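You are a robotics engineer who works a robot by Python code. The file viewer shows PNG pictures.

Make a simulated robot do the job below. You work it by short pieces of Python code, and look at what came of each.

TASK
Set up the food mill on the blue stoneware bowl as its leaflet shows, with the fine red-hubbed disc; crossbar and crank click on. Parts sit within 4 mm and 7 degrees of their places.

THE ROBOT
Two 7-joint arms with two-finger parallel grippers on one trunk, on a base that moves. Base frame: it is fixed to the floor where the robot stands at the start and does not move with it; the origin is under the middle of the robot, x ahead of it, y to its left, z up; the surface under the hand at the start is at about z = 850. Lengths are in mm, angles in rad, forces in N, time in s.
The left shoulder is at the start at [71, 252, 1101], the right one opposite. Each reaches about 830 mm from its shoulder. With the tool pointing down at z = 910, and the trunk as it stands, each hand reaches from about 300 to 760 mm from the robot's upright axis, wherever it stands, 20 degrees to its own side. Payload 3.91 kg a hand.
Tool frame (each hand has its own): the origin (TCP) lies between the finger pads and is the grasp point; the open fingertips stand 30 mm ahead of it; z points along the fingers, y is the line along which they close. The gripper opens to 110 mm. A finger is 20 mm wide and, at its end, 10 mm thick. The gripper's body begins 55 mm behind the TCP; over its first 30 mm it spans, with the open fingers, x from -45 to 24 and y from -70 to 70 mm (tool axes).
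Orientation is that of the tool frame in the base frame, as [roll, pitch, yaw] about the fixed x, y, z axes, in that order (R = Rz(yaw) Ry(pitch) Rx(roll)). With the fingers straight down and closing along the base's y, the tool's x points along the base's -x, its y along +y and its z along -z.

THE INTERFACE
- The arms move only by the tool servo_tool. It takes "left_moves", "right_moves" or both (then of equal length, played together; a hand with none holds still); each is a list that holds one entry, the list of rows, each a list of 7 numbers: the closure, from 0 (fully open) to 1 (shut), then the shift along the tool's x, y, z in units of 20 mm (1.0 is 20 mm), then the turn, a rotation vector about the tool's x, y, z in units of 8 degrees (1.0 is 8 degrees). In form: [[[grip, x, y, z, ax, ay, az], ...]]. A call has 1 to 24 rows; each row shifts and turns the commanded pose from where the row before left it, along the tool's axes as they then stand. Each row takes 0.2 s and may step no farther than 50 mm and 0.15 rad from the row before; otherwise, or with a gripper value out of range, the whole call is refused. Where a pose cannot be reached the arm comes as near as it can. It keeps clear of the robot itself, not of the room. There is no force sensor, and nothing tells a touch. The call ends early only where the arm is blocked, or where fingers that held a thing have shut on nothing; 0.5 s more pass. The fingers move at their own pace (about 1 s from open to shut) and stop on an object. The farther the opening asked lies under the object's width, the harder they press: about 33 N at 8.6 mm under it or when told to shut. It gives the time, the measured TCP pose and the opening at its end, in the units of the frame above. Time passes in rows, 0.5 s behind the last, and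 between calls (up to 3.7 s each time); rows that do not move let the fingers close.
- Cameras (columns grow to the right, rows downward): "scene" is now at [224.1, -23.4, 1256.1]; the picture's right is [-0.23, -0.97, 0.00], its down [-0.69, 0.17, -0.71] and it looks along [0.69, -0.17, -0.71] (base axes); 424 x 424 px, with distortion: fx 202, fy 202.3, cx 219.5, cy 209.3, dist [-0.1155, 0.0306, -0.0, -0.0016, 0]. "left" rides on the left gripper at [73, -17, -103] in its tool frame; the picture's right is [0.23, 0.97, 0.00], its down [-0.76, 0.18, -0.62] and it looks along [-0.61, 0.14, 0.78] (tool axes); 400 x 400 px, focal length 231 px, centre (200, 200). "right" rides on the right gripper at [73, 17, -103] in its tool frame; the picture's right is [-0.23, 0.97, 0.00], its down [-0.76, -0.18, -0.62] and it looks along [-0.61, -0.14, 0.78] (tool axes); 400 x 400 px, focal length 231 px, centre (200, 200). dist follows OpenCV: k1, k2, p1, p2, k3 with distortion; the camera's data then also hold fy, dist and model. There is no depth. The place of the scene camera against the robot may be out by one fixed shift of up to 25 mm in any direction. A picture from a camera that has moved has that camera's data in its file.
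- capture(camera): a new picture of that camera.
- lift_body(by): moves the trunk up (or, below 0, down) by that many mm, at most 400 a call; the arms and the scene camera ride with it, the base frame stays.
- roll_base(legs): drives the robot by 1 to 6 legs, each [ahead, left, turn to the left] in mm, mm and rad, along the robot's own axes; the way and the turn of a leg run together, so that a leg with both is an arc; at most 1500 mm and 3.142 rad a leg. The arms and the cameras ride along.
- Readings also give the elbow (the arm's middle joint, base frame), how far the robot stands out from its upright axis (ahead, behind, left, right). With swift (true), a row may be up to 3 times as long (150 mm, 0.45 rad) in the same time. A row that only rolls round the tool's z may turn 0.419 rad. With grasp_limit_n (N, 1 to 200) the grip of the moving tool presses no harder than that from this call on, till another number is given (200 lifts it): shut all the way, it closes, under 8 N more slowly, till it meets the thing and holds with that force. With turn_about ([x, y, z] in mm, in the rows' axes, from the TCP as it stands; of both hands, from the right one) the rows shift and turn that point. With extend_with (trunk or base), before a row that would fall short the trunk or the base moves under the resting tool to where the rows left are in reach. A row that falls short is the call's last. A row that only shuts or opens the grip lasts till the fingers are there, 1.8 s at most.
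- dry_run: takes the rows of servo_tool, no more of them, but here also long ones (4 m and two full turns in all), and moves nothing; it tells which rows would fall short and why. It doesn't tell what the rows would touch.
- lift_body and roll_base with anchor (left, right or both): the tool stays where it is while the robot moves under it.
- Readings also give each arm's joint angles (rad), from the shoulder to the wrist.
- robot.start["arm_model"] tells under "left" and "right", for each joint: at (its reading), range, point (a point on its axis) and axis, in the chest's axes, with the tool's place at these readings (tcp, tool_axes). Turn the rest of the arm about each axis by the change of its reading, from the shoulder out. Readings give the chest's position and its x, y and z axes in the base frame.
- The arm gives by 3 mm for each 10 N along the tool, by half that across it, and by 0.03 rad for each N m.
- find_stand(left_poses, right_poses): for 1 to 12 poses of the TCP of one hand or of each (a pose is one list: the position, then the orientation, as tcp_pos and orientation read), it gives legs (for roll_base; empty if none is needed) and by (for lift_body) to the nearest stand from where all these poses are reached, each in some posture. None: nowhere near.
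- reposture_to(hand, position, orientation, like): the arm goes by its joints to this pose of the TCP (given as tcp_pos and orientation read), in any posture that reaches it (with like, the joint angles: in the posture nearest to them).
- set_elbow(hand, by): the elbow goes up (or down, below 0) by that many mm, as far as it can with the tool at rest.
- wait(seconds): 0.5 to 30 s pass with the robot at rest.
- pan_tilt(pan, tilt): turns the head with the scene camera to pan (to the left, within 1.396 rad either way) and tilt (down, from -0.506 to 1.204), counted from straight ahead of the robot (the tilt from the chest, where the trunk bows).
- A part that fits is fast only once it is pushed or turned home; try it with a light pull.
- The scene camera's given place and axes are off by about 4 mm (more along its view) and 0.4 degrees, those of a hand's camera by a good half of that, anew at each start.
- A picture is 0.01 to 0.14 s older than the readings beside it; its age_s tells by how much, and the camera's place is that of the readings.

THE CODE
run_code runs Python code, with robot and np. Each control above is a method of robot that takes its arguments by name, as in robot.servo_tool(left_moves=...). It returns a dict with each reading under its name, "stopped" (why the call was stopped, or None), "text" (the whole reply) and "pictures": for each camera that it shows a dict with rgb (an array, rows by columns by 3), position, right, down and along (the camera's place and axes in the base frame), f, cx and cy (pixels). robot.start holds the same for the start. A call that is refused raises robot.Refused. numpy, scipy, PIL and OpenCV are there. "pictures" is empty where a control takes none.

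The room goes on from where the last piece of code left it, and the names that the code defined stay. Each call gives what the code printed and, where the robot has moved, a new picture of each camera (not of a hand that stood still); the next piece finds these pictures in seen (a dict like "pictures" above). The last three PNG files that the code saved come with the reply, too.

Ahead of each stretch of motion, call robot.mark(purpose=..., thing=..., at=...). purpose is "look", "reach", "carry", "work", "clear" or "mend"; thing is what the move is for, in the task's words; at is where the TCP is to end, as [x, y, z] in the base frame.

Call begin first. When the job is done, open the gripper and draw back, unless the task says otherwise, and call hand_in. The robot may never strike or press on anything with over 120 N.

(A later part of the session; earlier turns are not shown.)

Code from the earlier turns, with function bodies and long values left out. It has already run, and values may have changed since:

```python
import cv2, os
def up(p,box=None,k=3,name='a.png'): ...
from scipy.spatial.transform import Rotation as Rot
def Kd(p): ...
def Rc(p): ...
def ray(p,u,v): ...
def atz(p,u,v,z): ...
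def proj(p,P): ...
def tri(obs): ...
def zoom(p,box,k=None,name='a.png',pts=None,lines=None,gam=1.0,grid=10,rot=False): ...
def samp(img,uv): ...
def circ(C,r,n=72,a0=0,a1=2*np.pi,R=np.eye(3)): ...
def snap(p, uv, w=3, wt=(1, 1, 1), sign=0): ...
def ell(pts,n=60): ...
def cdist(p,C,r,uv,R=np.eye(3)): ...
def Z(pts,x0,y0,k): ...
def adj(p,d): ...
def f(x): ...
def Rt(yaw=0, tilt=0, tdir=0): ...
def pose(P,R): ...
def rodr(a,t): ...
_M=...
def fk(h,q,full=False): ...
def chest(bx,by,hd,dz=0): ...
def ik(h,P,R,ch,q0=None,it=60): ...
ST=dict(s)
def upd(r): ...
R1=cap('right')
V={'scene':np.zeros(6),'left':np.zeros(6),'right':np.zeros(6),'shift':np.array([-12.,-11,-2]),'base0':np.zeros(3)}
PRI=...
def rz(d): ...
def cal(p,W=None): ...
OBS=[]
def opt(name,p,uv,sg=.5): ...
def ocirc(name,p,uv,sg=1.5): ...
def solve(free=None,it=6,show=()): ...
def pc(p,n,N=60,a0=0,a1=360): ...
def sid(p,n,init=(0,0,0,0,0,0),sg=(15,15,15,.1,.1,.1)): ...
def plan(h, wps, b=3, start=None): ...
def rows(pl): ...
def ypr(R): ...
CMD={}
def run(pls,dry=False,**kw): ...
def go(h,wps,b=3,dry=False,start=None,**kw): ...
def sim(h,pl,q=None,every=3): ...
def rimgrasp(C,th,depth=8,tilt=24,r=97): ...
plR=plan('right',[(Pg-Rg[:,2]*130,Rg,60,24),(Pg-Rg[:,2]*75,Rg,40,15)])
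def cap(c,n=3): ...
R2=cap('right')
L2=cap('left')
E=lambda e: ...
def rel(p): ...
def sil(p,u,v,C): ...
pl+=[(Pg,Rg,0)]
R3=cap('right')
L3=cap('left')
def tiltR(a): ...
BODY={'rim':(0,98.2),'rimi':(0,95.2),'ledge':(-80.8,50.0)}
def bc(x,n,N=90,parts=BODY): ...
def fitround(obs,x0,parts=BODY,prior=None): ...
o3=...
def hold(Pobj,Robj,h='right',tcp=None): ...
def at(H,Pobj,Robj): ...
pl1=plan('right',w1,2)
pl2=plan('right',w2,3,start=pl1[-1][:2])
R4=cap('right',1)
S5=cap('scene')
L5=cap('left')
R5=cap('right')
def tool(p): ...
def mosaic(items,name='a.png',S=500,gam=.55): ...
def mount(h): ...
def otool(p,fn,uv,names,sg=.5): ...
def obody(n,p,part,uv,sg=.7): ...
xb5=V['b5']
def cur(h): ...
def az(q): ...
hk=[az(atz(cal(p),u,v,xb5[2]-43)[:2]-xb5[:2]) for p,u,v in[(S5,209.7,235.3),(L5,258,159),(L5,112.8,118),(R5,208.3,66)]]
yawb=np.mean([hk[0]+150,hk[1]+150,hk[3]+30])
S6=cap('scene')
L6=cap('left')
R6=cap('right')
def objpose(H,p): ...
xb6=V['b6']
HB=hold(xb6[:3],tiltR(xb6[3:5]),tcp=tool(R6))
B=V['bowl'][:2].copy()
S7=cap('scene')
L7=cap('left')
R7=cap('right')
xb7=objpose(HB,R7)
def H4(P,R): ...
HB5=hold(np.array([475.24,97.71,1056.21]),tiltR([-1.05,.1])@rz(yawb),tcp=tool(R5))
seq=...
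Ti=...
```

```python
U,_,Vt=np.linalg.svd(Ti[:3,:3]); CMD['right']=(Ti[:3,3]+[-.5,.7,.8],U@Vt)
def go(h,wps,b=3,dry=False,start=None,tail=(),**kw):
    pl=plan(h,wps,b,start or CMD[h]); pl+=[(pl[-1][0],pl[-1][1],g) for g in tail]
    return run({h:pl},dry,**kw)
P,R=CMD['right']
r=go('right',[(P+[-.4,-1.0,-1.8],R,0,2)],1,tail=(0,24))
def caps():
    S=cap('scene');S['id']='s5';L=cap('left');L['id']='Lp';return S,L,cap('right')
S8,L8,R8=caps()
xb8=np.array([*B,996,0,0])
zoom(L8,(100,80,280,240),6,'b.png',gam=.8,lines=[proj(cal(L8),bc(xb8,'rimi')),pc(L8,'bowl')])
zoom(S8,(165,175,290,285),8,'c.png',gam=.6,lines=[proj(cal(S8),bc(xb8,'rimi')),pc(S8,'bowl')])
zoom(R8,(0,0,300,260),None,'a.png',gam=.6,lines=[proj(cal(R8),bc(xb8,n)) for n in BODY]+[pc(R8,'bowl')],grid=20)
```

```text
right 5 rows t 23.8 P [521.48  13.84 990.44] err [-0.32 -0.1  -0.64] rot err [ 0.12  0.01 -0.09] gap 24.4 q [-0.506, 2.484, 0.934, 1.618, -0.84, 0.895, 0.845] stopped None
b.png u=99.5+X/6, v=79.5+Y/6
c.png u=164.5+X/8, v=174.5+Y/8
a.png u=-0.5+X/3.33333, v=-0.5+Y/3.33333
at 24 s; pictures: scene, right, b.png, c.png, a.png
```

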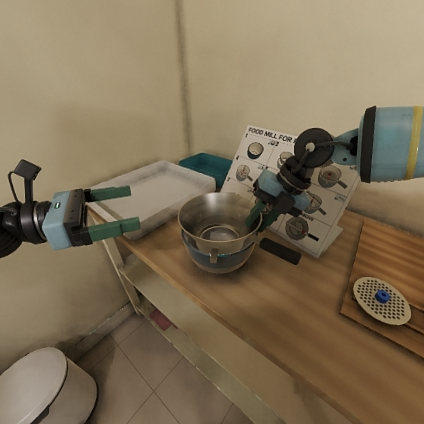

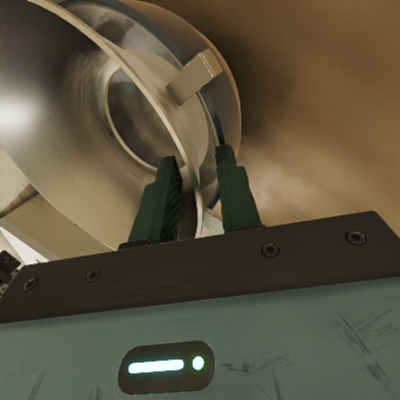

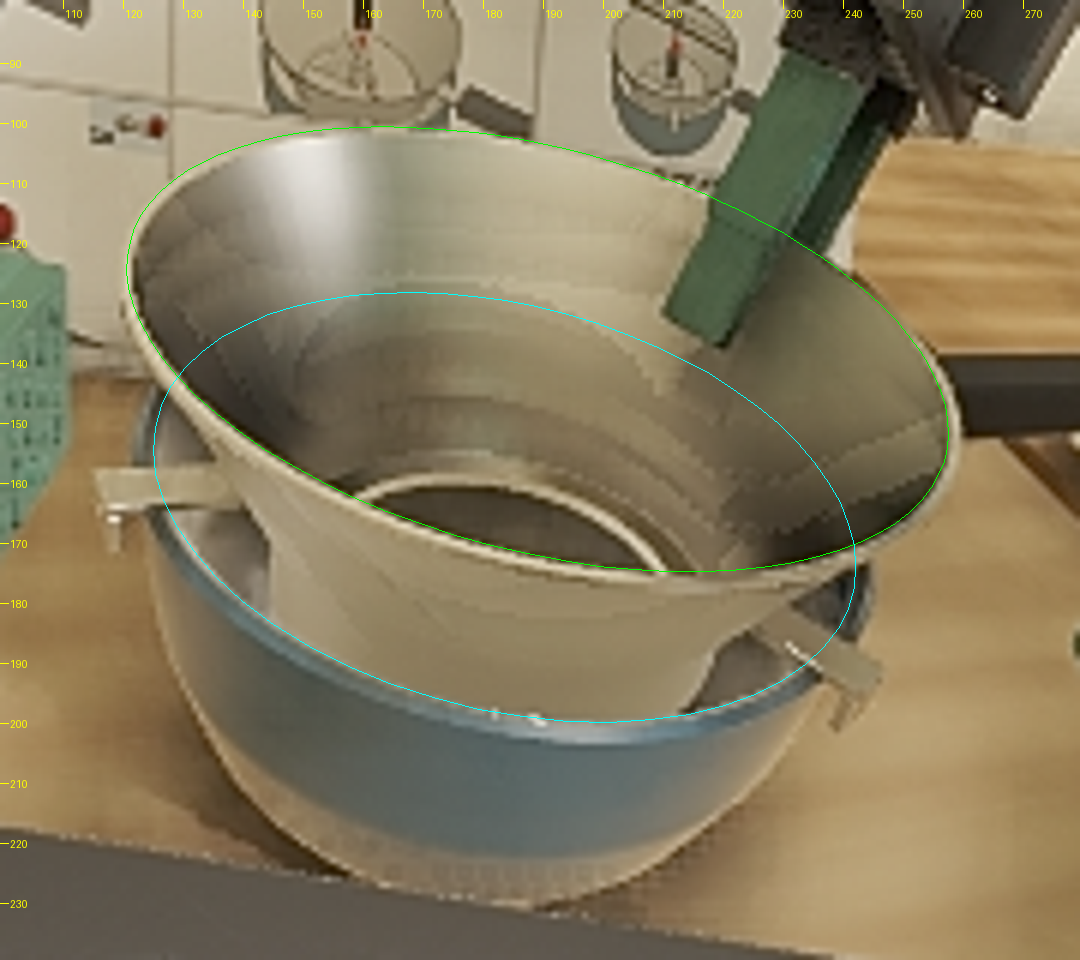

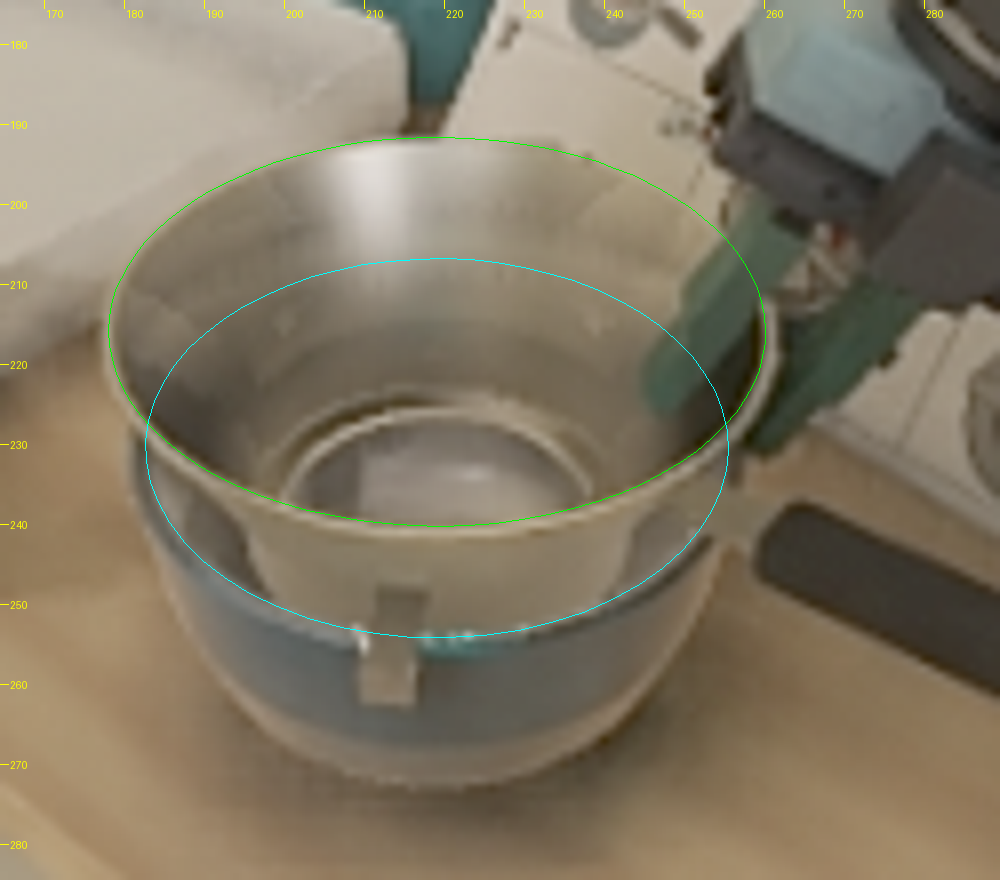

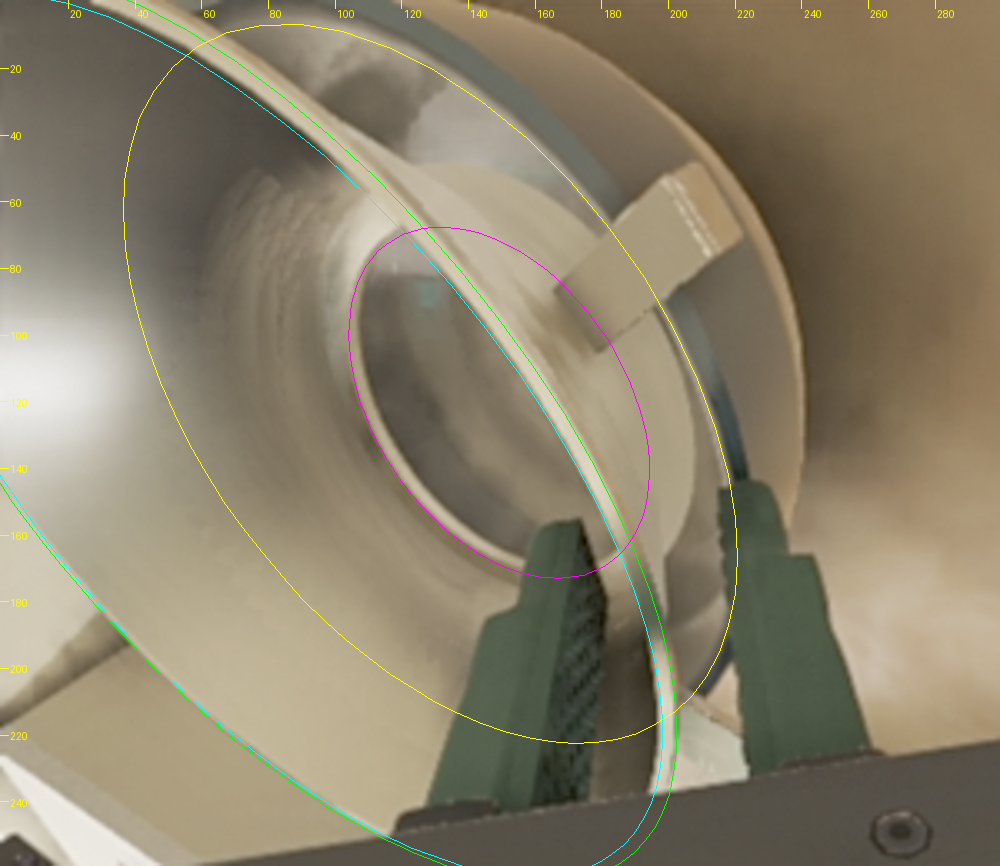

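```python
P,R=CMD['right']; Rd=Rt(180)
robot.mark(purpose='reach',thing='fine red-hubbed disc',at=[596.5,-444,902])
w=[(P-R[:,2]*75,R,24,25),((590,-380,1020),Rd,50,44),((596.5,-444,975),Rd,50,35),((596.5,-444,945),Rd,50,20)]
pl=plan('right',w,3,CMD['right']);print(len(pl));sim('right',pl)
r=go('right',w,dry=True)
if 'every row' in r['text']:
    r=go('right',w)
    S9,L9,R9=caps()
    zoom(R9,(100,40,300,240),None,'a.png',gam=.7,lines=[pc(R9,'red'),pc(R9,[*V['p5'],11])])
```

```text
20
0 [522.  14. 991.] [-0.51  2.48  0.93  1.61 -0.84  0.9   0.84] 0.0 elbow [ 538. -360. 1231.]
3 [ 530.   -0. 1023.] [-0.45  2.45  0.95  1.61 -0.81  0.98  0.83] 0.0 elbow [ 536. -378. 1241.]
6 [ 547.  -71. 1052.] [-0.28  2.3   0.87  1.73 -0.86  1.1   0.92] 0.0 elbow [ 530. -440. 1254.]
9 [ 564. -194. 1039.] [-0.01  2.03  0.67  1.96 -1.05  1.29  1.13] 0.0 elbow [ 515. -538. 1232.]
12 [ 581. -317. 1027.] [ 0.33  1.64  0.51  2.07 -1.31  1.74  1.27] 0.0 elbow [ 497. -616. 1135.]
15 [ 594. -417.  992.] [-0.31  1.33  1.22  2.11 -1.52  1.98  1.15] 0.0 elbow [ 452. -662. 1059.]
18 [ 596. -444.  948.] [-0.35  1.21  1.18  2.12 -1.63  1.92  1.04] 0.0 elbow [ 425. -679. 1035.]
19 [ 596. -444.  945.] [-0.36  1.21  1.17  2.12 -1.63  1.91  1.04] 0.0 elbow [ 424. -679. 1034.]
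19 rows: every row is in reach
right 19 rows t 28.2 P [ 597.99 -441.8   943.4 ] err [ 1.49  2.2  -1.6 ] rot err [0.16 0.12 0.04] gap 49.5 q [-0.447, 1.232, 1.229, 2.119, -1.611, 1.869, 1.045] stopped None
a.png u=99.5+X/5, v=39.5+Y/5
at 28 s; pictures: scene, right, a.png
```

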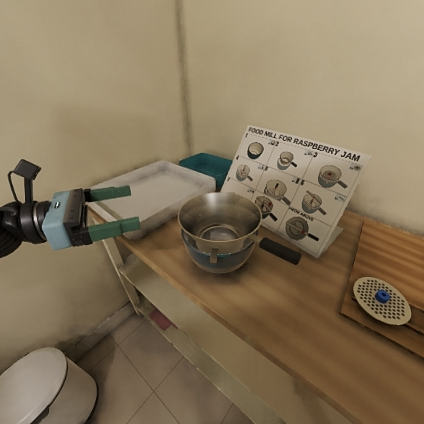

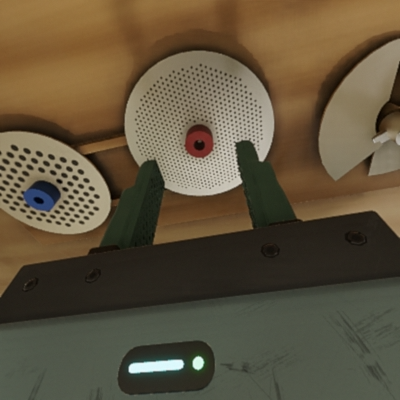

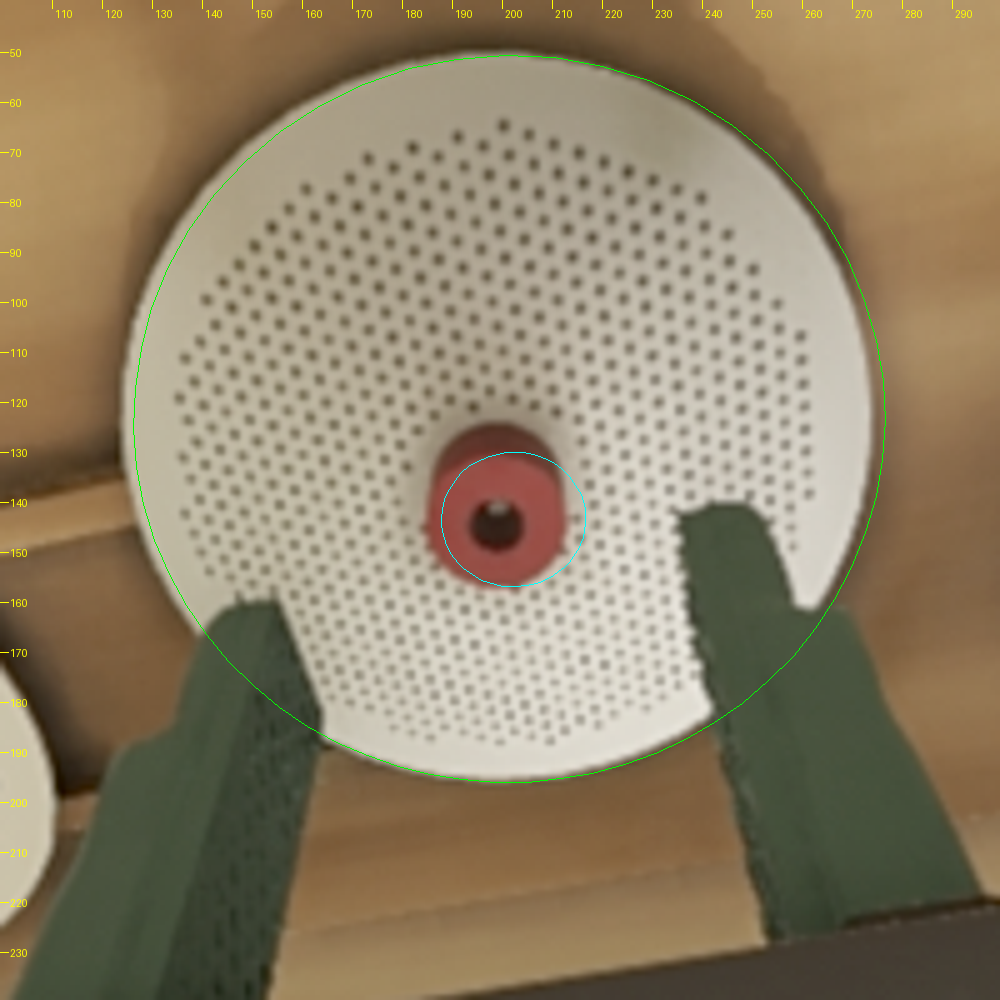

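```python
print(ST['right_elbow'],ST['right_tcp_pos'])
SG=(.9,.9,.9,.1,.1,.1)
for n in 'R0 R1 R2 R3 R5 R6 L0 L1 Lp'.split(): PRI[n]=(np.zeros(6),np.array(SG))
sid(R9,'R9',sg=SG)
e=pc(R9,'red')-[2.5,0];e2,_=snap(R9,e,2.5,(0,0,1),-1);e=e2[(e[:,1]<158)|(e[:,1]>190)];ocirc('red',R9,e,1)
e=pc(R9,'blue')-[2.5,0];e2,_=snap(R9,e,3.5,(0,0,1),-1);eb=e2[(e[:,0]>4)&~((e[:,0]>95)&(e[:,1]>215))];ocirc('blue',R9,eb,1.2)
hub=Z([(426,520),(445,475),(497,455),(550,477),(567,522),(545,571),(497,590),(447,570)],100,40,5)
V['hub']=np.array([883,11.]);OBS.append((R9,lambda c,W,uv=hub:cdist(c,[*W['red'][:2],W['hub'][0]],W['hub'][1],uv)/.7,{'red','hub'}))
opt('p5',R9,(198.8,144.3));opt('p5',L2,(329.3,144));opt('p4',L2,(298.3,149))
solve(show=['right','left','R9','red','blue','hub','p5','bowl'])
print('hole r',np.linalg.norm(atz(cal(R9),193.2,144.3,V['hub'][0])-atz(cal(R9),204.5,144.3,V['hub'][0]))/2)
zoom(R9,(0,20,400,250),None,'a.png',gam=.7,lines=[pc(R9,'red'),pc(R9,'blue')],pts=eb,grid=20)
zoom(L9,(280,90,400,180),None,'b.png',gam=.8,lines=[pc(L9,'red'),pc(L9,'blue')])
```

```text
[427.6, -679.5, 1044.4] [598.3, -439.6, 944.7]
cost 150.7 step 0.0
right [ 1.05  0.06 -1.45 -0.09  0.21 -0.02] +- [0.53 0.64 0.76 0.1  0.1  0.1 ]
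left [-1.87  0.86  3.13 -0.37  0.26  0.13] +- [0.68 0.73 0.9  0.09 0.08 0.1 ]
R9 [-0.13 -0.63  0.63 -0.    0.02  0.02] +- [0.75 0.76 0.67 0.09 0.1  0.1 ]
red [ 596.37 -442.79  870.21   59.33] +- [0.63 0.67 1.13 0.24]
blue [ 576.02 -288.67  870.02   59.43] +- [0.65 0.61 1.08 0.22]
hub [883.41  10.94] +- [1.24 0.2 ]
p5 [ 596.55 -442.96  883.62] +- [0.7  0.72 1.18]
bowl [474.86  96.03 949.7   90.02] +- [0.36 0.36 0.47 0.24]
hole r 4.315298461046372
a.png u=-0.5+X/2.5, v=19.5+Y/2.5
b.png u=279.5+X/8.33333, v=89.5+Y/8.33333
at 28 s; pictures: a.png, b.png
```

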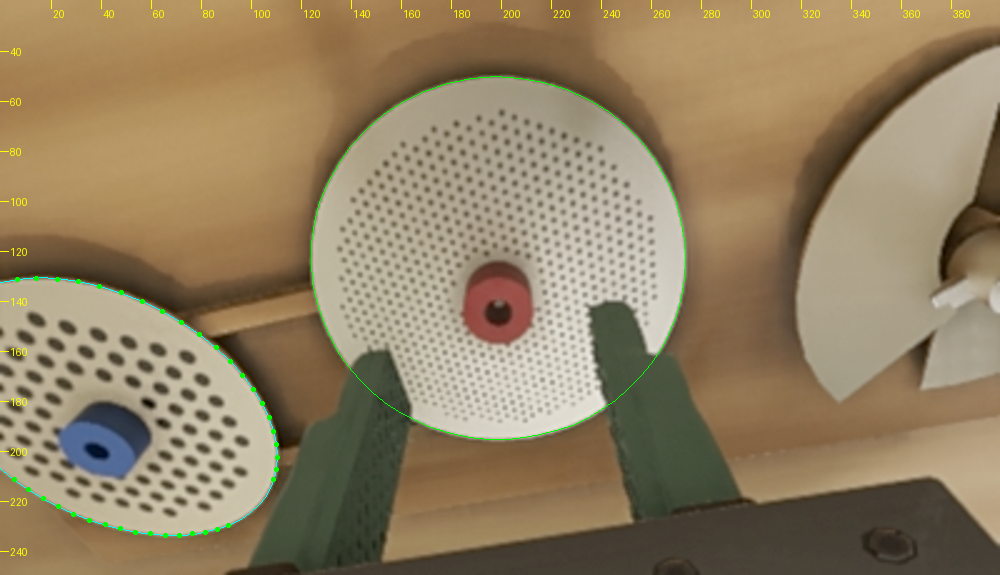

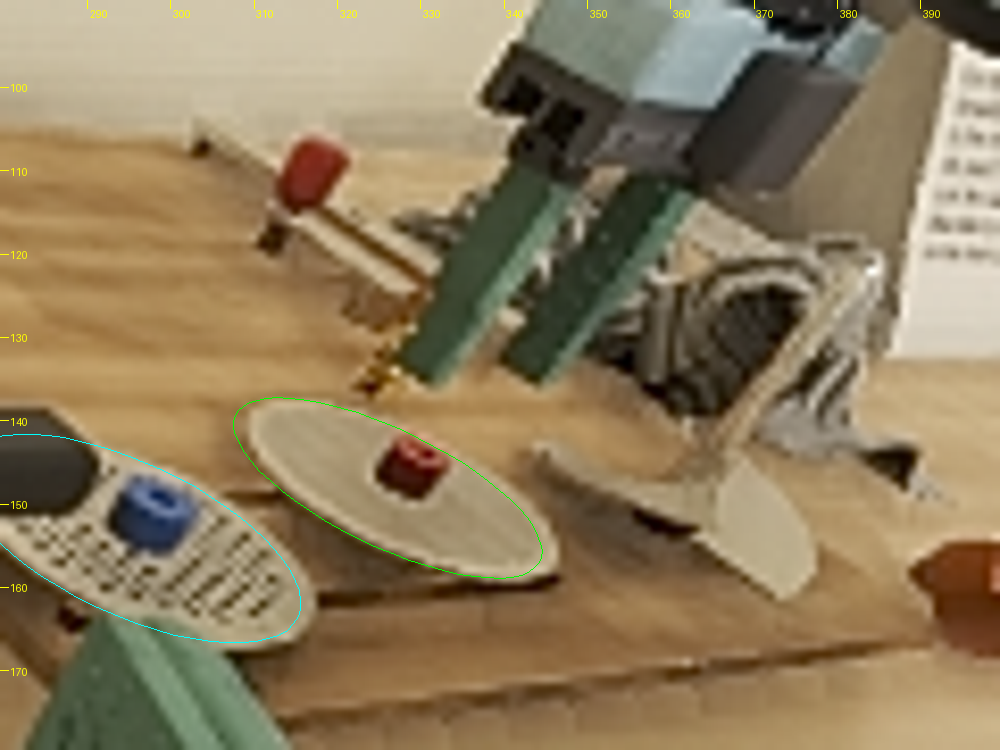

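```python
def gray(p): return cv2.cvtColor(p['rgb'],cv2.COLOR_RGB2GRAY).astype(np.float32)
def shift(a,b,box,init=(0,0)):
    x0,y0,x1,y1=box; W=np.float32([[1,0,x0+init[0]],[0,1,y0+init[1]]])
    cc,W=cv2.findTransformECC(gray(a)[y0:y1,x0:x1],gray(b),W,cv2.MOTION_TRANSLATION,(3,60,1e-5),None,3); return W[:,2]-[x0,y0],round(cc,3)
for p in (L3,L5,L6,L7,L8,L9): print(p['position'],np.degrees(Rot.from_matrix(tool(p)[1]@tool(L2)[1].T).as_rotvec()),shift(L2,p,(30,0,112,115)),shift(L2,p,(135,200,225,222)))
for p in (S6,S7,S8,S9): print(p['position'],np.degrees(Rot.from_matrix(Rc(p).T@Rc(S5)).as_rotvec()),shift(S5,p,(120,245,300,330)))
r=go('right',[((595.8,-443.5,902.8),Rd,36,14)],2,tail=(0,))
S10,L10,R10=caps()
zoom(R10,(80,40,320,260),None,'a.png',gam=.7,lines=[pc(R10,'red'),pc(R10,[*V['p5'],11])])
```

```text
[ 208.1  242.  1153.2] [-0.14  0.09 -0.11] (array([0.14, 0.81]), 0.998) (array([-0.09,  0.51]), 0.99)
[ 208.2  242.2 1153.1] [-0.15  0.09 -0.11] (array([0.2 , 0.74]), 0.978) (array([-0.21,  0.34]), 0.963)
[ 208.3  242.3 1153.1] [-0.15  0.1  -0.11] (array([0.2 , 0.76]), 0.983) (array([-0.22,  0.4 ]), 0.947)
[ 208.2  242.1 1153.2] [-0.14  0.09 -0.11] (array([0.25, 0.74]), 0.983) (array([-0.17,  0.26]), 0.945)
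[ 208.   242.1 1153. ] [-0.15  0.09 -0.11] (array([0.12, 0.72]), 0.984) (array([-0.37,  0.17]), 0.942)
[ 208.   242.1 1153.2] [-0.14  0.08 -0.11] (array([0.17, 0.77]), 0.991) (array([-0.32,  0.3 ]), 0.946)
[ 177.9 -129.9 1275.7] [-0.    0.    0.01] (array([-0.02,  0.07]), 0.914)
[ 177.8 -130.1 1275.8] [ 0.01 -0.    0.01] (array([-0.04, -0.04]), 0.906)
[ 177.6 -130.1 1275.8] [ 0.01 -0.01  0.01] (array([-0.03, -0.04]), 0.909)
[ 177.6 -130.1 1275.5] [ 0.01 -0.01  0.01] (array([-0.1 , -0.16]), 0.912)
right 7 rows t 30.3 P [ 596.51 -441.84  901.56] err [ 0.71  1.66 -1.24] rot err [ 0.22  0.08 -0.07] gap 20.1 q [-0.476, 1.197, 1.127, 2.129, -1.686, 1.761, 1.026] stopped None
a.png u=79.5+X/4.16667, v=39.5+Y/4.16667
at 30 s; pictures: scene, right, a.png
```

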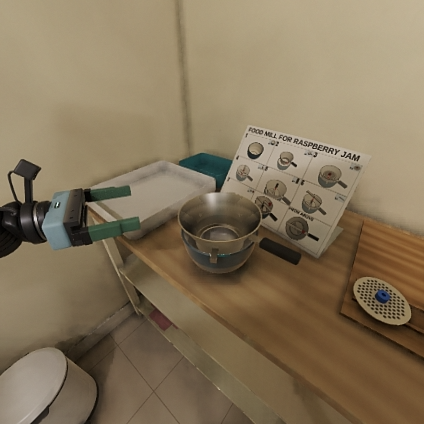

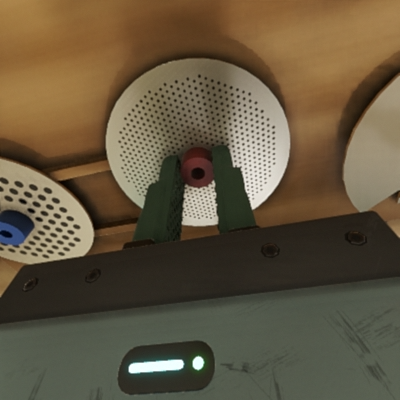

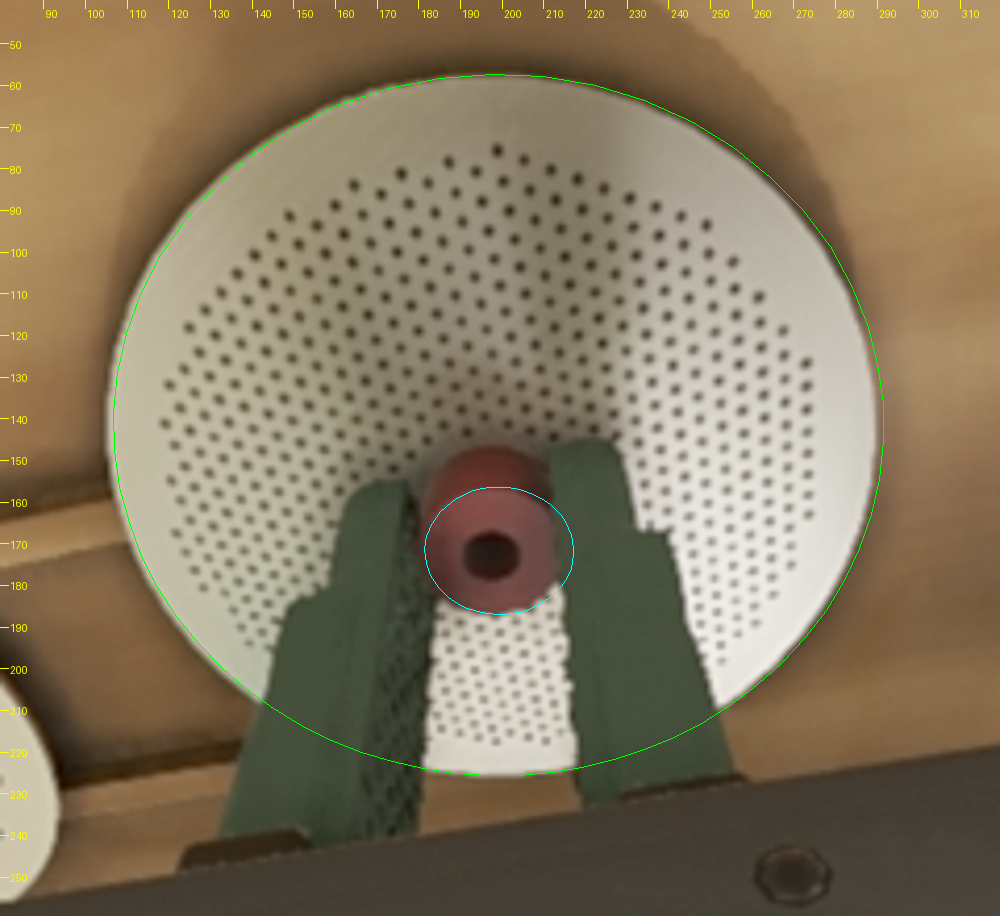

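```python
Rp=Rt(-105)
robot.mark(purpose='carry',thing='fine red-hubbed disc',at=[475,96,949])
P,R=CMD['right']
w=[(P+[0,0,50],R,0,22),((545,-230,1058),Rt(-150),0,44),((475,96,1065),Rp,0,42),((475,96,982),Rp,0,18)]
pl=plan('right',w,3,CMD['right']);print(np.array([p[0] for p in pl]).round())
r=go('right',w,dry=True)
if 'every row' in r['text']:
    r=go('right',w)
    S11,L11,R11=caps();xb8=np.array([*V['bowl'][:2],996,0,0])
    zoom(R11,(0,0,400,280),None,'a.png',gam=.7,lines=[proj(cal(R11),bc(xb8,n)) for n in BODY],grid=20)
    zoom(L11,(100,60,280,200),6,'b.png',gam=.8,lines=[proj(cal(L11),bc(xb8,'rimi')),proj(cal(L11),[[*xb8[:2],z] for z in(900,1100)])])
```

```text
[[ 596. -444.  903.]
 [ 596. -444.  907.]
 [ 596. -444.  917.]
 [ 595. -440.  935.]
 [ 592. -426.  955.]
 [ 585. -399.  974.]
 [ 577. -363.  993.]
 [ 568. -325. 1011.]
 [ 559. -288. 1029.]
 [ 550. -250. 1045.]
 [ 541. -212. 1055.]
 [ 533. -172. 1059.]
 [ 524. -133. 1060.]
 [ 516.  -93. 1061.]
 [ 507.  -53. 1062.]
 [ 498.  -13. 1063.]
 [ 490.   27. 1064.]
 [ 482.   62. 1062.]
 [ 477.   85. 1055.]
 [ 475.   95. 1043.]
 [ 475.   96. 1026.]
 [ 475.   96. 1008.]
 [ 475.   96.  994.]
 [ 475.   96.  985.]
 [ 475.   96.  982.]]
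24 rows: right hand would fall short: row 15, 16, 17, 18, 19 (row 15: joint 2 at its end (1 is at the shoulder); short by 7.0 mm and 0.017 rad; another posture of the arm reaches the last pose; with extend_with the robot looks for a place from which the rows are in reach)
at 30 s; pictures: scene
```

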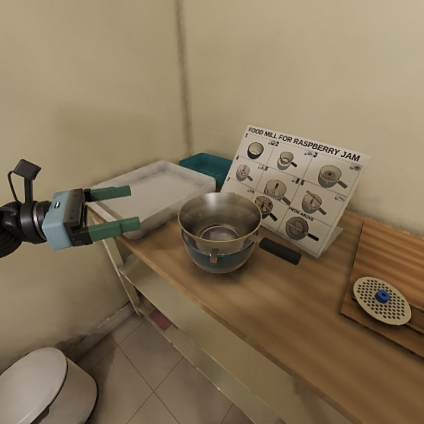

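```python
sim('right',pl,every=2)
ch=(np.array(ST['chest position']),np.array(ST['chest axes']).T)
print('shoulder',ch[0]+ch[1]@_M['right']['pt'][1])
def nullsweep(P,R,q,n=40,st=.12):
    out=[];q,e=ik('right',P,R,ch,q,200)
    for sg in(1,-1):
        qq=q.copy();prev=None;o=[]
        for i in range(n):
            p,r_,ps,ax=fk('right',qq,True);J=np.r_[np.cross(ax,p-ps).T/300,ax.T];nv=np.linalg.svd(J)[2][-1]
            nv=nv*np.sign(nv[2])*sg if prev is None else nv*np.sign(nv@prev);prev=nv
            q2,e=ik('right',P,R,ch,qq+st*nv)
            if e>2e-3 or np.linalg.norm(q2-qq)<.02:break
            qq=q2;o.append((qq.copy(),(ch[0]+ch[1]@fk('right',qq,True)[2][3]).round()))
        out=o if sg==1 else o[::-1]+out
    return out
for z in (950,1065,1140):
    print(z)
    for q,e in nullsweep((475,96,z),Rp,[-.5,2.4,1,.9,-1,1.5,.5])[::3]: print(q,e)
```

```text
0 [ 596. -444.  903.] [-0.48  1.19  1.13  2.13 -1.69  1.76  1.03] 0.0 elbow [ 414. -687. 1038.]
2 [ 596. -444.  917.] [-0.46  1.2   1.16  2.13 -1.67  1.8   1.03] 0.001 elbow [ 416. -685. 1039.]
4 [ 592. -426.  955.] [-0.43  1.27  1.22  2.14 -1.58  1.88  1.07] 0.0 elbow [ 435. -675. 1052.]
6 [ 577. -363.  993.] [-0.39  1.47  1.22  2.16 -1.45  1.86  1.13] 0.0 elbow [ 478. -641. 1091.]
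8 [ 559. -288. 1029.] [-0.38  1.73  1.23  2.12 -1.31  1.79  1.15] 0.0 elbow [ 517. -585. 1145.]
10 [ 541. -212. 1055.] [-0.41  1.99  1.25  2.01 -1.22  1.71  1.09] 0.0 elbow [ 539. -516. 1192.]
12 [ 524. -133. 1060.] [-0.47  2.24  1.28  1.87 -1.19  1.64  0.97] 0.0 elbow [ 546. -439. 1219.]
14 [ 507.  -53. 1062.] [-0.55  2.47  1.31  1.67 -1.17  1.6   0.81] 0.0 elbow [ 538. -359. 1230.]
15 [ 498.  -13. 1063.] [-0.87  2.54  1.76  1.58 -1.42  1.83  0.8 ] 0.078 elbow [ 550. -320. 1160.]
16 [ 490.   27. 1064.] [-0.87  2.54  1.76  1.46 -1.44  1.81  0.76] 0.313 elbow [ 550. -320. 1159.]
17 [ 482.   62. 1062.] [-0.88  2.54  1.76  1.38 -1.46  1.78  0.73] 0.502 elbow [ 551. -320. 1157.]
18 [ 477.   85. 1055.] [-0.9   2.54  1.76  1.35 -1.48  1.75  0.71] 0.617 elbow [ 551. -319. 1152.]
19 [ 475.   95. 1043.] [-0.92  2.54  1.76  1.34 -1.5   1.73  0.7 ] 0.663 elbow [ 552. -318. 1145.]
20 [ 475.   96. 1026.] [-0.95  2.54  1.76  1.35 -1.53  1.72  0.7 ] 0.657 elbow [ 553. -317. 1136.]
21 [ 475.   96. 1008.] [-0.99  2.54  1.76  1.37 -1.55  1.71  0.7 ] 0.65 elbow [ 554. -317. 1126.]
22 [475.  96. 994.] [-1.01  2.54  1.76  1.38 -1.57  1.7   0.7 ] 0.645 elbow [ 554. -316. 1119.]
23 [475.  96. 985.] [-1.03  2.54  1.76  1.38 -1.58  1.7   0.7 ] 0.642 elbow [ 554. -316. 1114.]
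24 [475.  96. 982.] [-1.04  2.54  1.76  1.38 -1.59  1.69  0.7 ] 0.642 elbow [ 554. -316. 1112.]
shoulder [ 234.35 -412.31 1101.6 ]
950
1065
1140
at 30 s; pictures: none, as the robot has not moved
```

```python
def W_(q):
    p,r_,ps,ax=fk('right',q,True);return ch[0]+ch[1]@p,ch[1]@r_,ch[0]+ch[1]@ps[3]
for z in (950,1065,1140):
    print(z)
    for q,e in nullsweep((475,96,z),Rp,[2.6,.2,-1.8,.9,-1,1.5,.5])[::4]: print(q,e)
q0=np.array(ST['right_joint angles'])
for A,ya,Bp,yb in [((596,-444,990),180,(540,-210,1060),-150),((585,-400,1010),-175,(550,-260,1060),-160),((580,-370,1030),-172,(560,-290,1050),-160),((580,-370,1030),-172,(520,-120,1070),-140),((580,-370,1030),-172,(475,96,1070),-105),((575,-340,1040),-168,(475,96,1080),-105)]:
    qa=q0.copy()
    for P_,R_,g in plan('right',[(A,Rt(ya),0,25)],2,CMD['right']): qa,e=ik('right',P_,R_,ch,qa)
    best=None
    for qb,el in nullsweep(Bp,Rt(yb),[2.6,.8,-1.9,1.8,-1.2,1.7,.9]):
        if np.any(qb<_M['right']['rg'][:,0]+.1) or np.any(qb>_M['right']['rg'][:,1]-.1): continue
        tr=[W_(qa+(qb-qa)*t) for t in np.linspace(0,1,9)];dev=max(np.linalg.norm(p[0]-(np.array(A)*(1-t)+np.array(Bp)*t)) for p,t in zip(tr,np.linspace(0,1,9)))
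        if best is None or dev<best[0]:best=(dev,qb,tr)
    print(A,Bp,qa,best[1],round(best[0]))
    for p in best[2][::2]:print('   ',p[0].round(),ypr(p[1]).round(),p[2].round())
```

```text
950
[ 2.64 -0.   -2.53  1.19 -0.58  1.1   0.14] [ 425. -186. 1256.]
[ 2.53  0.12 -2.26  1.19 -0.89  1.22  0.29] [ 460. -200. 1227.]
[ 2.34  0.22 -1.89  1.19 -1.24  1.42  0.4 ] [ 490. -210. 1175.]
[ 2.17  0.25 -1.58  1.19 -1.5   1.6   0.44] [ 500. -211. 1127.]
[ 1.99  0.23 -1.27  1.19 -1.76  1.79  0.43] [ 496. -206. 1079.]
[ 1.84  0.15 -0.98  1.19 -2.04  1.96  0.37] [ 479. -194. 1035.]
1065
[ 2.8  -0.03 -2.54  1.06 -0.44  1.34  0.05] [ 399. -200. 1300.]
[ 2.7   0.08 -2.27  1.06 -0.72  1.42  0.19] [ 432. -209. 1278.]
[ 2.57  0.16 -1.97  1.06 -1.01  1.55  0.3 ] [ 461. -212. 1244.]
[ 2.37  0.2  -1.57  1.06 -1.36  1.75  0.38] [ 481. -206. 1194.]
[ 2.21  0.18 -1.26  1.06 -1.63  1.92  0.39] [ 483. -195. 1151.]
1140
[ 2.84 -0.07 -2.54  0.86 -0.39  1.54 -0.  ] [ 383. -198. 1310.]
[ 2.76  0.02 -2.25  0.86 -0.67  1.61  0.11] [ 411. -204. 1294.]
[ 2.64  0.09 -1.93  0.86 -0.96  1.72  0.21] [ 436. -204. 1268.]
[ 2.47  0.12 -1.53  0.86 -1.33  1.88  0.29] [ 454. -195. 1229.]
(596, -444, 990) (540, -210, 1060) [-0.45  1.27  1.36  2.1  -1.53  1.98  1.07] [ 2.32  1.15 -1.37  2.01 -1.3   1.9   1.2 ] 66
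    [ 596. -444.  990.] [-180.    0.   84.] [ 434. -676. 1057.]
    [ 583. -369.  964.] [-173.   12.  130.] [ 466. -635. 1009.]
    [ 563. -283.  977.] [-161.   17.  137.] [ 512. -573. 1007.]
    [ 542. -223. 1014.] [-152.   12.  143.] [ 548. -519. 1058.]
    [ 540. -210. 1060.] [-150.    0.   24.] [ 554. -500. 1144.]
(585, -400, 1010) (550, -260, 1060) [-0.36  1.39  1.3   2.13 -1.45  1.97  1.14] [ 2.43  1.3  -1.48  2.06 -1.28  1.9   1.27] 43
    [ 585. -400. 1010.] [-175.    0.  -18.] [ 463. -655. 1076.]
    [ 574. -355.  996.] [-171.    8.  132.] [ 484. -628. 1049.]
    [ 560. -301. 1004.] [-164.   10.  137.] [ 513. -590. 1050.]
    [ 549. -265. 1028.] [-159.    7.  141.] [ 535. -557. 1086.]
    [ 550. -260. 1060.] [-160.    0.   23.] [ 536. -549. 1143.]
(580, -370, 1030) (560, -290, 1050) [-0.34  1.5   1.29  2.11 -1.38  1.96  1.18] [ 2.43  1.4  -1.49  2.09 -1.3   1.9   1.2 ] 23
    [ 580. -370. 1030.] [-172.    0.  -21.] [ 482. -636. 1098.]
    [ 574. -351. 1020.] [-170.    4.  134.] [ 491. -626. 1082.]
    [ 566. -321. 1020.] [-165.    6.  137.] [ 506. -605. 1079.]
    [ 560. -296. 1031.] [-161.    5.  139.] [ 521. -585. 1098.]
    [ 560. -290. 1050.] [-160.    0.  122.] [ 523. -577. 1133.]
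(580, -370, 1030) (520, -120, 1070) [-0.34  1.5   1.29  2.11 -1.38  1.96  1.18] [ 2.61  0.87 -1.76  1.83 -1.2   1.69  1.06] 69
    [ 580. -370. 1030.] [-172.    0.  -21.] [ 482. -636. 1098.]
    [ 577. -340.  990.] [-172.   16.  133.] [ 484. -625. 1038.]
    [ 550. -238.  982.] [-159.   27.  141.] [ 525. -551. 1011.]
    [ 511. -144. 1017.] [-143.   21.  152.] [ 564. -460. 1075.]
    [ 520. -120. 1070.] [-140.    0.   24.] [ 549. -424. 1214.]
(580, -370, 1030) (475, 96, 1070) [-0.34  1.5   1.29  2.11 -1.38  1.96  1.18] [ 2.65  0.11 -2.14  1.05 -0.84  1.48  0.23] 149
    [ 580. -370. 1030.] [-172.    0.  -21.] [ 482. -636. 1098.]
    [ 584. -331.  930.] [-170.   37.  138.] [ 467. -616.  975.]
    [ 517. -123.  910.] [-140.   61.  154.] [ 516. -453.  926.]
    [410.  38. 962.] [-109.   46.  177.] [ 535. -274. 1053.]
    [ 475.   96. 1070.] [-105.    0.   23.] [ 444. -211. 1267.]
(575, -340, 1040) (475, 96, 1080) [-0.34  1.59  1.27  2.1  -1.34  1.92  1.19] [ 2.7   0.09 -2.22  1.03 -0.76  1.48  0.19] 158
    [ 575. -340. 1040.] [-168.    0.  -16.] [ 498. -617. 1119.]
    [ 587. -326.  944.] [-169.   37.  138.] [ 476. -617.  995.]
    [ 520. -125.  916.] [-141.   62.  154.] [ 520. -458.  935.]
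    [409.  38. 965.] [-109.   48.  178.] [ 536. -273. 1062.]
    [ 475.   96. 1080.] [-105.    0.   23.] [ 434. -210. 1277.]
at 30 s; pictures: none, as the robot has not moved
```

```python
P,R=CMD['right']
w=[(P+[0,0,45],R,0,20),((585,-400,1012),Rt(-175),0,28)]
r=go('right',w,2,dry=True)
if 'every row' in r['text']:
    r=go('right',w,2)
    pp=pose((550,-260,1062),Rt(-160))
    r=upd(robot.reposture_to(hand='right',position=pp[:3],orientation=pp[3:],like=[2.43,1.3,-1.48,2.06,-1.28,1.9,1.27]));print(r['text'])
    CMD['right']=(np.array(pp[:3]),Rt(-160));print(cur('right')[0],ypr(cur('right')[1]))
    w=[((475,96,1062),Rp,0,40),((475,96,982),Rp,0,18)]
    go('right',w,dry=True)
```

```text
8 rows: every row is in reach
right 8 rows t 32.4 P [ 585.18 -398.6  1012.17] err [0.18 1.4  0.17] rot err [-0.04  0.06 -0.25] gap 20.1 q [-0.344, 1.398, 1.283, 2.122, -1.443, 1.983, 1.148] stopped None
clock: 39.2
left_tcp_pos: [288.0, 185.5, 1072.7]
left_orientation: [-3.133, -1.489, -0.44]
left_finger_gap: 109.8
left_joint angles: [1.874, 1.023, -1.344, 1.936, -0.522, 0.382, -1.138]
left_elbow: [-191.0, 261.9, 1068.7]
right_tcp_pos: [549.9, -260.5, 1062.0]
right_orientation: [3.141, -0.001, 0.348]
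right_finger_gap: 20.1
right_joint angles: [2.375, 1.299, -1.407, 2.061, -1.283, 1.918, 1.283]
right_elbow: [537.6, -545.6, 1140.9]
trunk travel left (down, up): [-366.0, 149.0]
robot x, y, heading: [3.5, -288.3, 0.811]
stands out: [613.0, 302.0, 593.0, 634.0]
chest position: [39.9, -251.2, 1111.5]
chest axes: [[0.5989, 0.6295, -0.495], [-0.7245, 0.6893, 0.0], [0.3412, 0.3586, 0.8689]]
head pan, tilt: [-0.152, 0.6]
[ 549.67 -260.   1061.57] [-160.29    0.08  -65.71]
17 rows: every row is in reach
at 39 s; pictures: scene, right
```

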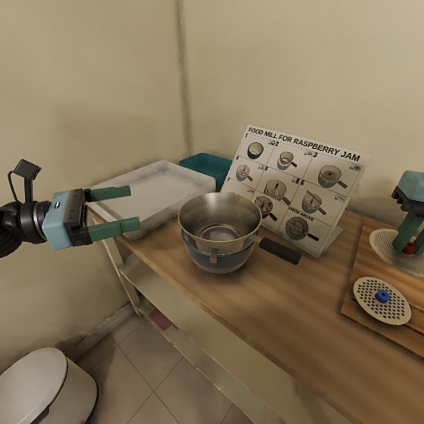

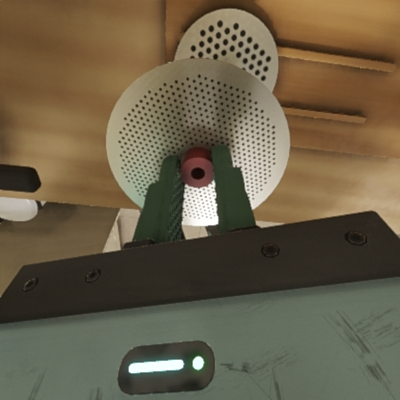

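```python
r=go('right',w)
S11,L11,R11=caps();xb8=np.array([*V['bowl'][:2],996,0,0])
zoom(R11,(0,0,400,280),None,'a.png',gam=.7,lines=[proj(cal(R11),bc(xb8,n)) for n in BODY],grid=20)
zoom(L11,(100,60,280,200),6,'b.png',gam=.8,lines=[proj(cal(L11),bc(xb8,'rimi')),proj(cal(L11),[[*xb8[:2],z] for z in(900,1100)])])
```

```text
right 17 rows t 43.1 P [474.28  94.69 981.19] err [-0.72 -1.31 -0.81] rot err [ 0.13  0.22 -0.45] gap 20.1 q [2.225, 0.248, -1.581, 1.173, -1.454, 1.639, 0.435] stopped None
a.png u=-0.5+X/2.5, v=-0.5+Y/2.5
b.png u=99.5+X/6, v=59.5+Y/6
at 43 s; pictures: scene, right, a.png, b.png
```

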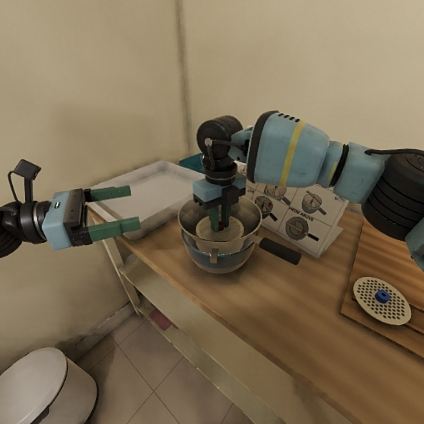

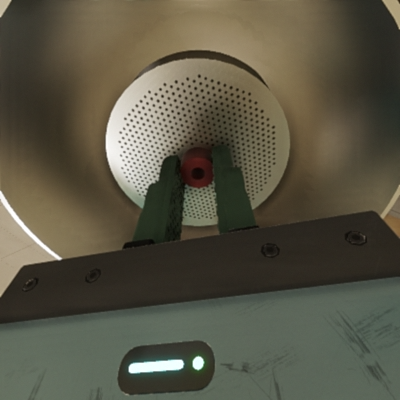

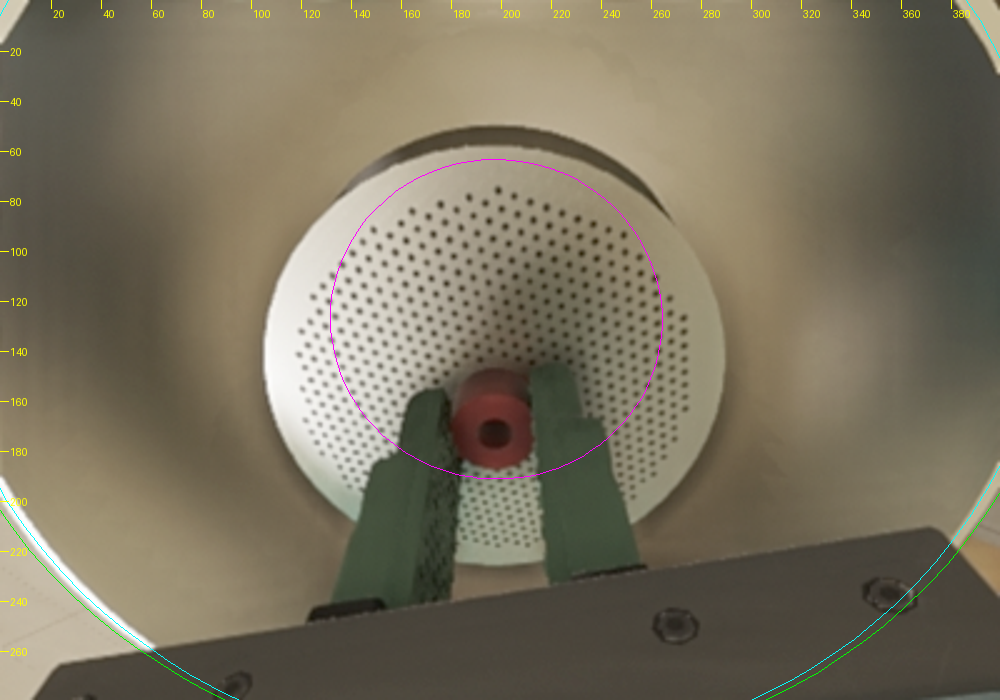

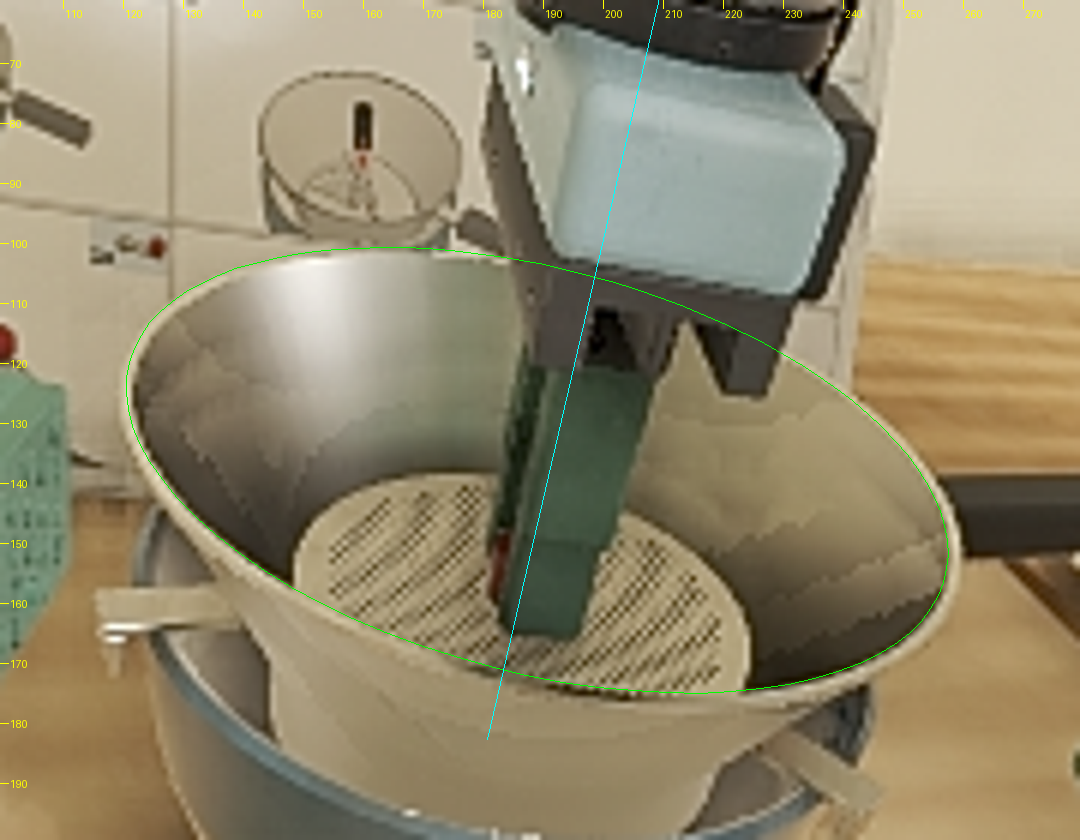

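```python
sid(R11,'R11',sg=SG);sid(R8,'R8',sg=SG)
V['b8']=xb8.copy();PRI['b8']=(xb8.copy(),np.array([9,9,9,.1,.1]))
def ring(p,x,n,w,sign,wt=(1,1,1),N=120,keep=lambda e:np.ones(len(e),bool),thr=0):
    e=proj(cal(p),bc(x,n,N));e2,st=snap(p,e,w,wt,sign);m=keep(e)&(e2.min(1)>2)&(e2.max(1)<p['rgb'].shape[0]-3)&(st>thr);return e2[m]
above=lambda e:e[:,1]<262-e[:,0]*.15
e11=ring(R11,xb8,'rimi',6,1,N=240,keep=lambda e:above(e)|(e[:,0]>382),thr=4);obody('b8',R11,'rimi',e11,1)
eL=ring(L9,xb8,'rimi',2,1,N=70,keep=lambda e:e[:,1]>116,thr=3);obody('b8',L9,'rimi',eL,1)
eS=ring(S9,xb8,'rimi',1.5,1,N=50,keep=lambda e:e[:,1]>208,thr=2);obody('b8',S9,'rimi',eS,1)
k=3.3333
obody('b8',R8,'ledge',Z([(400,230),(365,262),(347,320),(361,400),(397,470),(447,527),(510,565)],0,0,k),1)
# disc in the hand
e=pc(R10,'red')-[1.5,0];e2,_=snap(R10,e,2.5,(0,0,1),-1);ed=e2[(e[:,1]<200)|((e[:,0]>183)&(e[:,0]<215))]
DP={'d':(0,V['red'][3]),'h':(13.3,11)}
V['d11']=np.array([475,96,950,0,0.])
dl=Z([(293,565),(305,525),(345,490),(410,474),(480,474),(630,516),(690,552),(735,603),(751,655),(746,685)],100,60,6)
for p,uv,sg in((R11,ed,1.2),(L11,dl,.6)):
    OBS.append((p,lambda c,W,uv=uv,sg=sg:cdist(c,W['d11'][:3],W['red'][3],uv,tiltR(W['d11'][3:]))/sg,{'d11','red'}))
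OBS.append((R11,lambda c,W:(proj(c,W['d11'][:3]+13.3*tiltR(W['d11'][3:])[:,2])[0]-[197.3,172.7])/.5,{'d11'}))
solve(show=['right','left','Lp','R11','b8','d11','bowl','red'])
xb8=V['b8'];BODY.update(rim=(0,V['rim'][3]),rimi=(0,V['rim'][3]-V['wall'][0]),ledge=(V['ledge'][0]-V['rim'][2],V['ledge'][1]));print(BODY)
zoom(R11,(0,0,400,280),None,'a.png',gam=.7,lines=[proj(cal(R11),bc(xb8,n)) for n in('rim','rimi',(BODY['ledge'][0],60.5),(-60,60.5))],grid=20,pts=e11)
```

```text
cost 158.7 step 0.0
right [ 1.19  0.25 -1.34 -0.09  0.18 -0.04] +- [0.49 0.57 0.68 0.09 0.1  0.09]
left [-1.87  0.88  3.23 -0.37  0.25  0.12] +- [0.68 0.72 0.88 0.09 0.08 0.1 ]
Lp [ 0.28 -0.29 -0.93 -0.    0.1  -0.08] +- [0.67 0.67 0.71 0.09 0.09 0.08]
R11 [-0.11  0.04  0.05  0.02  0.04 -0.  ] +- [0.56 0.52 0.56 0.09 0.09 0.1 ]
b8 [474.77  95.34 995.17  -0.01  -0.03] +- [0.49 0.4  0.49 0.09 0.09]
d11 [473.84  94.54 949.51   0.35  -0.01] +- [0.53 0.44 0.68 0.46 0.44]
bowl [474.84  96.08 949.7   90.01] +- [0.35 0.35 0.46 0.23]
red [ 596.43 -442.8   870.08   59.39] +- [0.63 0.65 1.02 0.2 ]
{'rim': (0, np.float64(98.424678981034)), 'rimi': (0, np.float64(95.5802598791324)), 'ledge': (np.float64(-80.04777771561965), np.float64(50.5219260059104))}
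a.png u=-0.5+X/2.5, v=-0.5+Y/2.5
at 43 s; pictures: a.png
```

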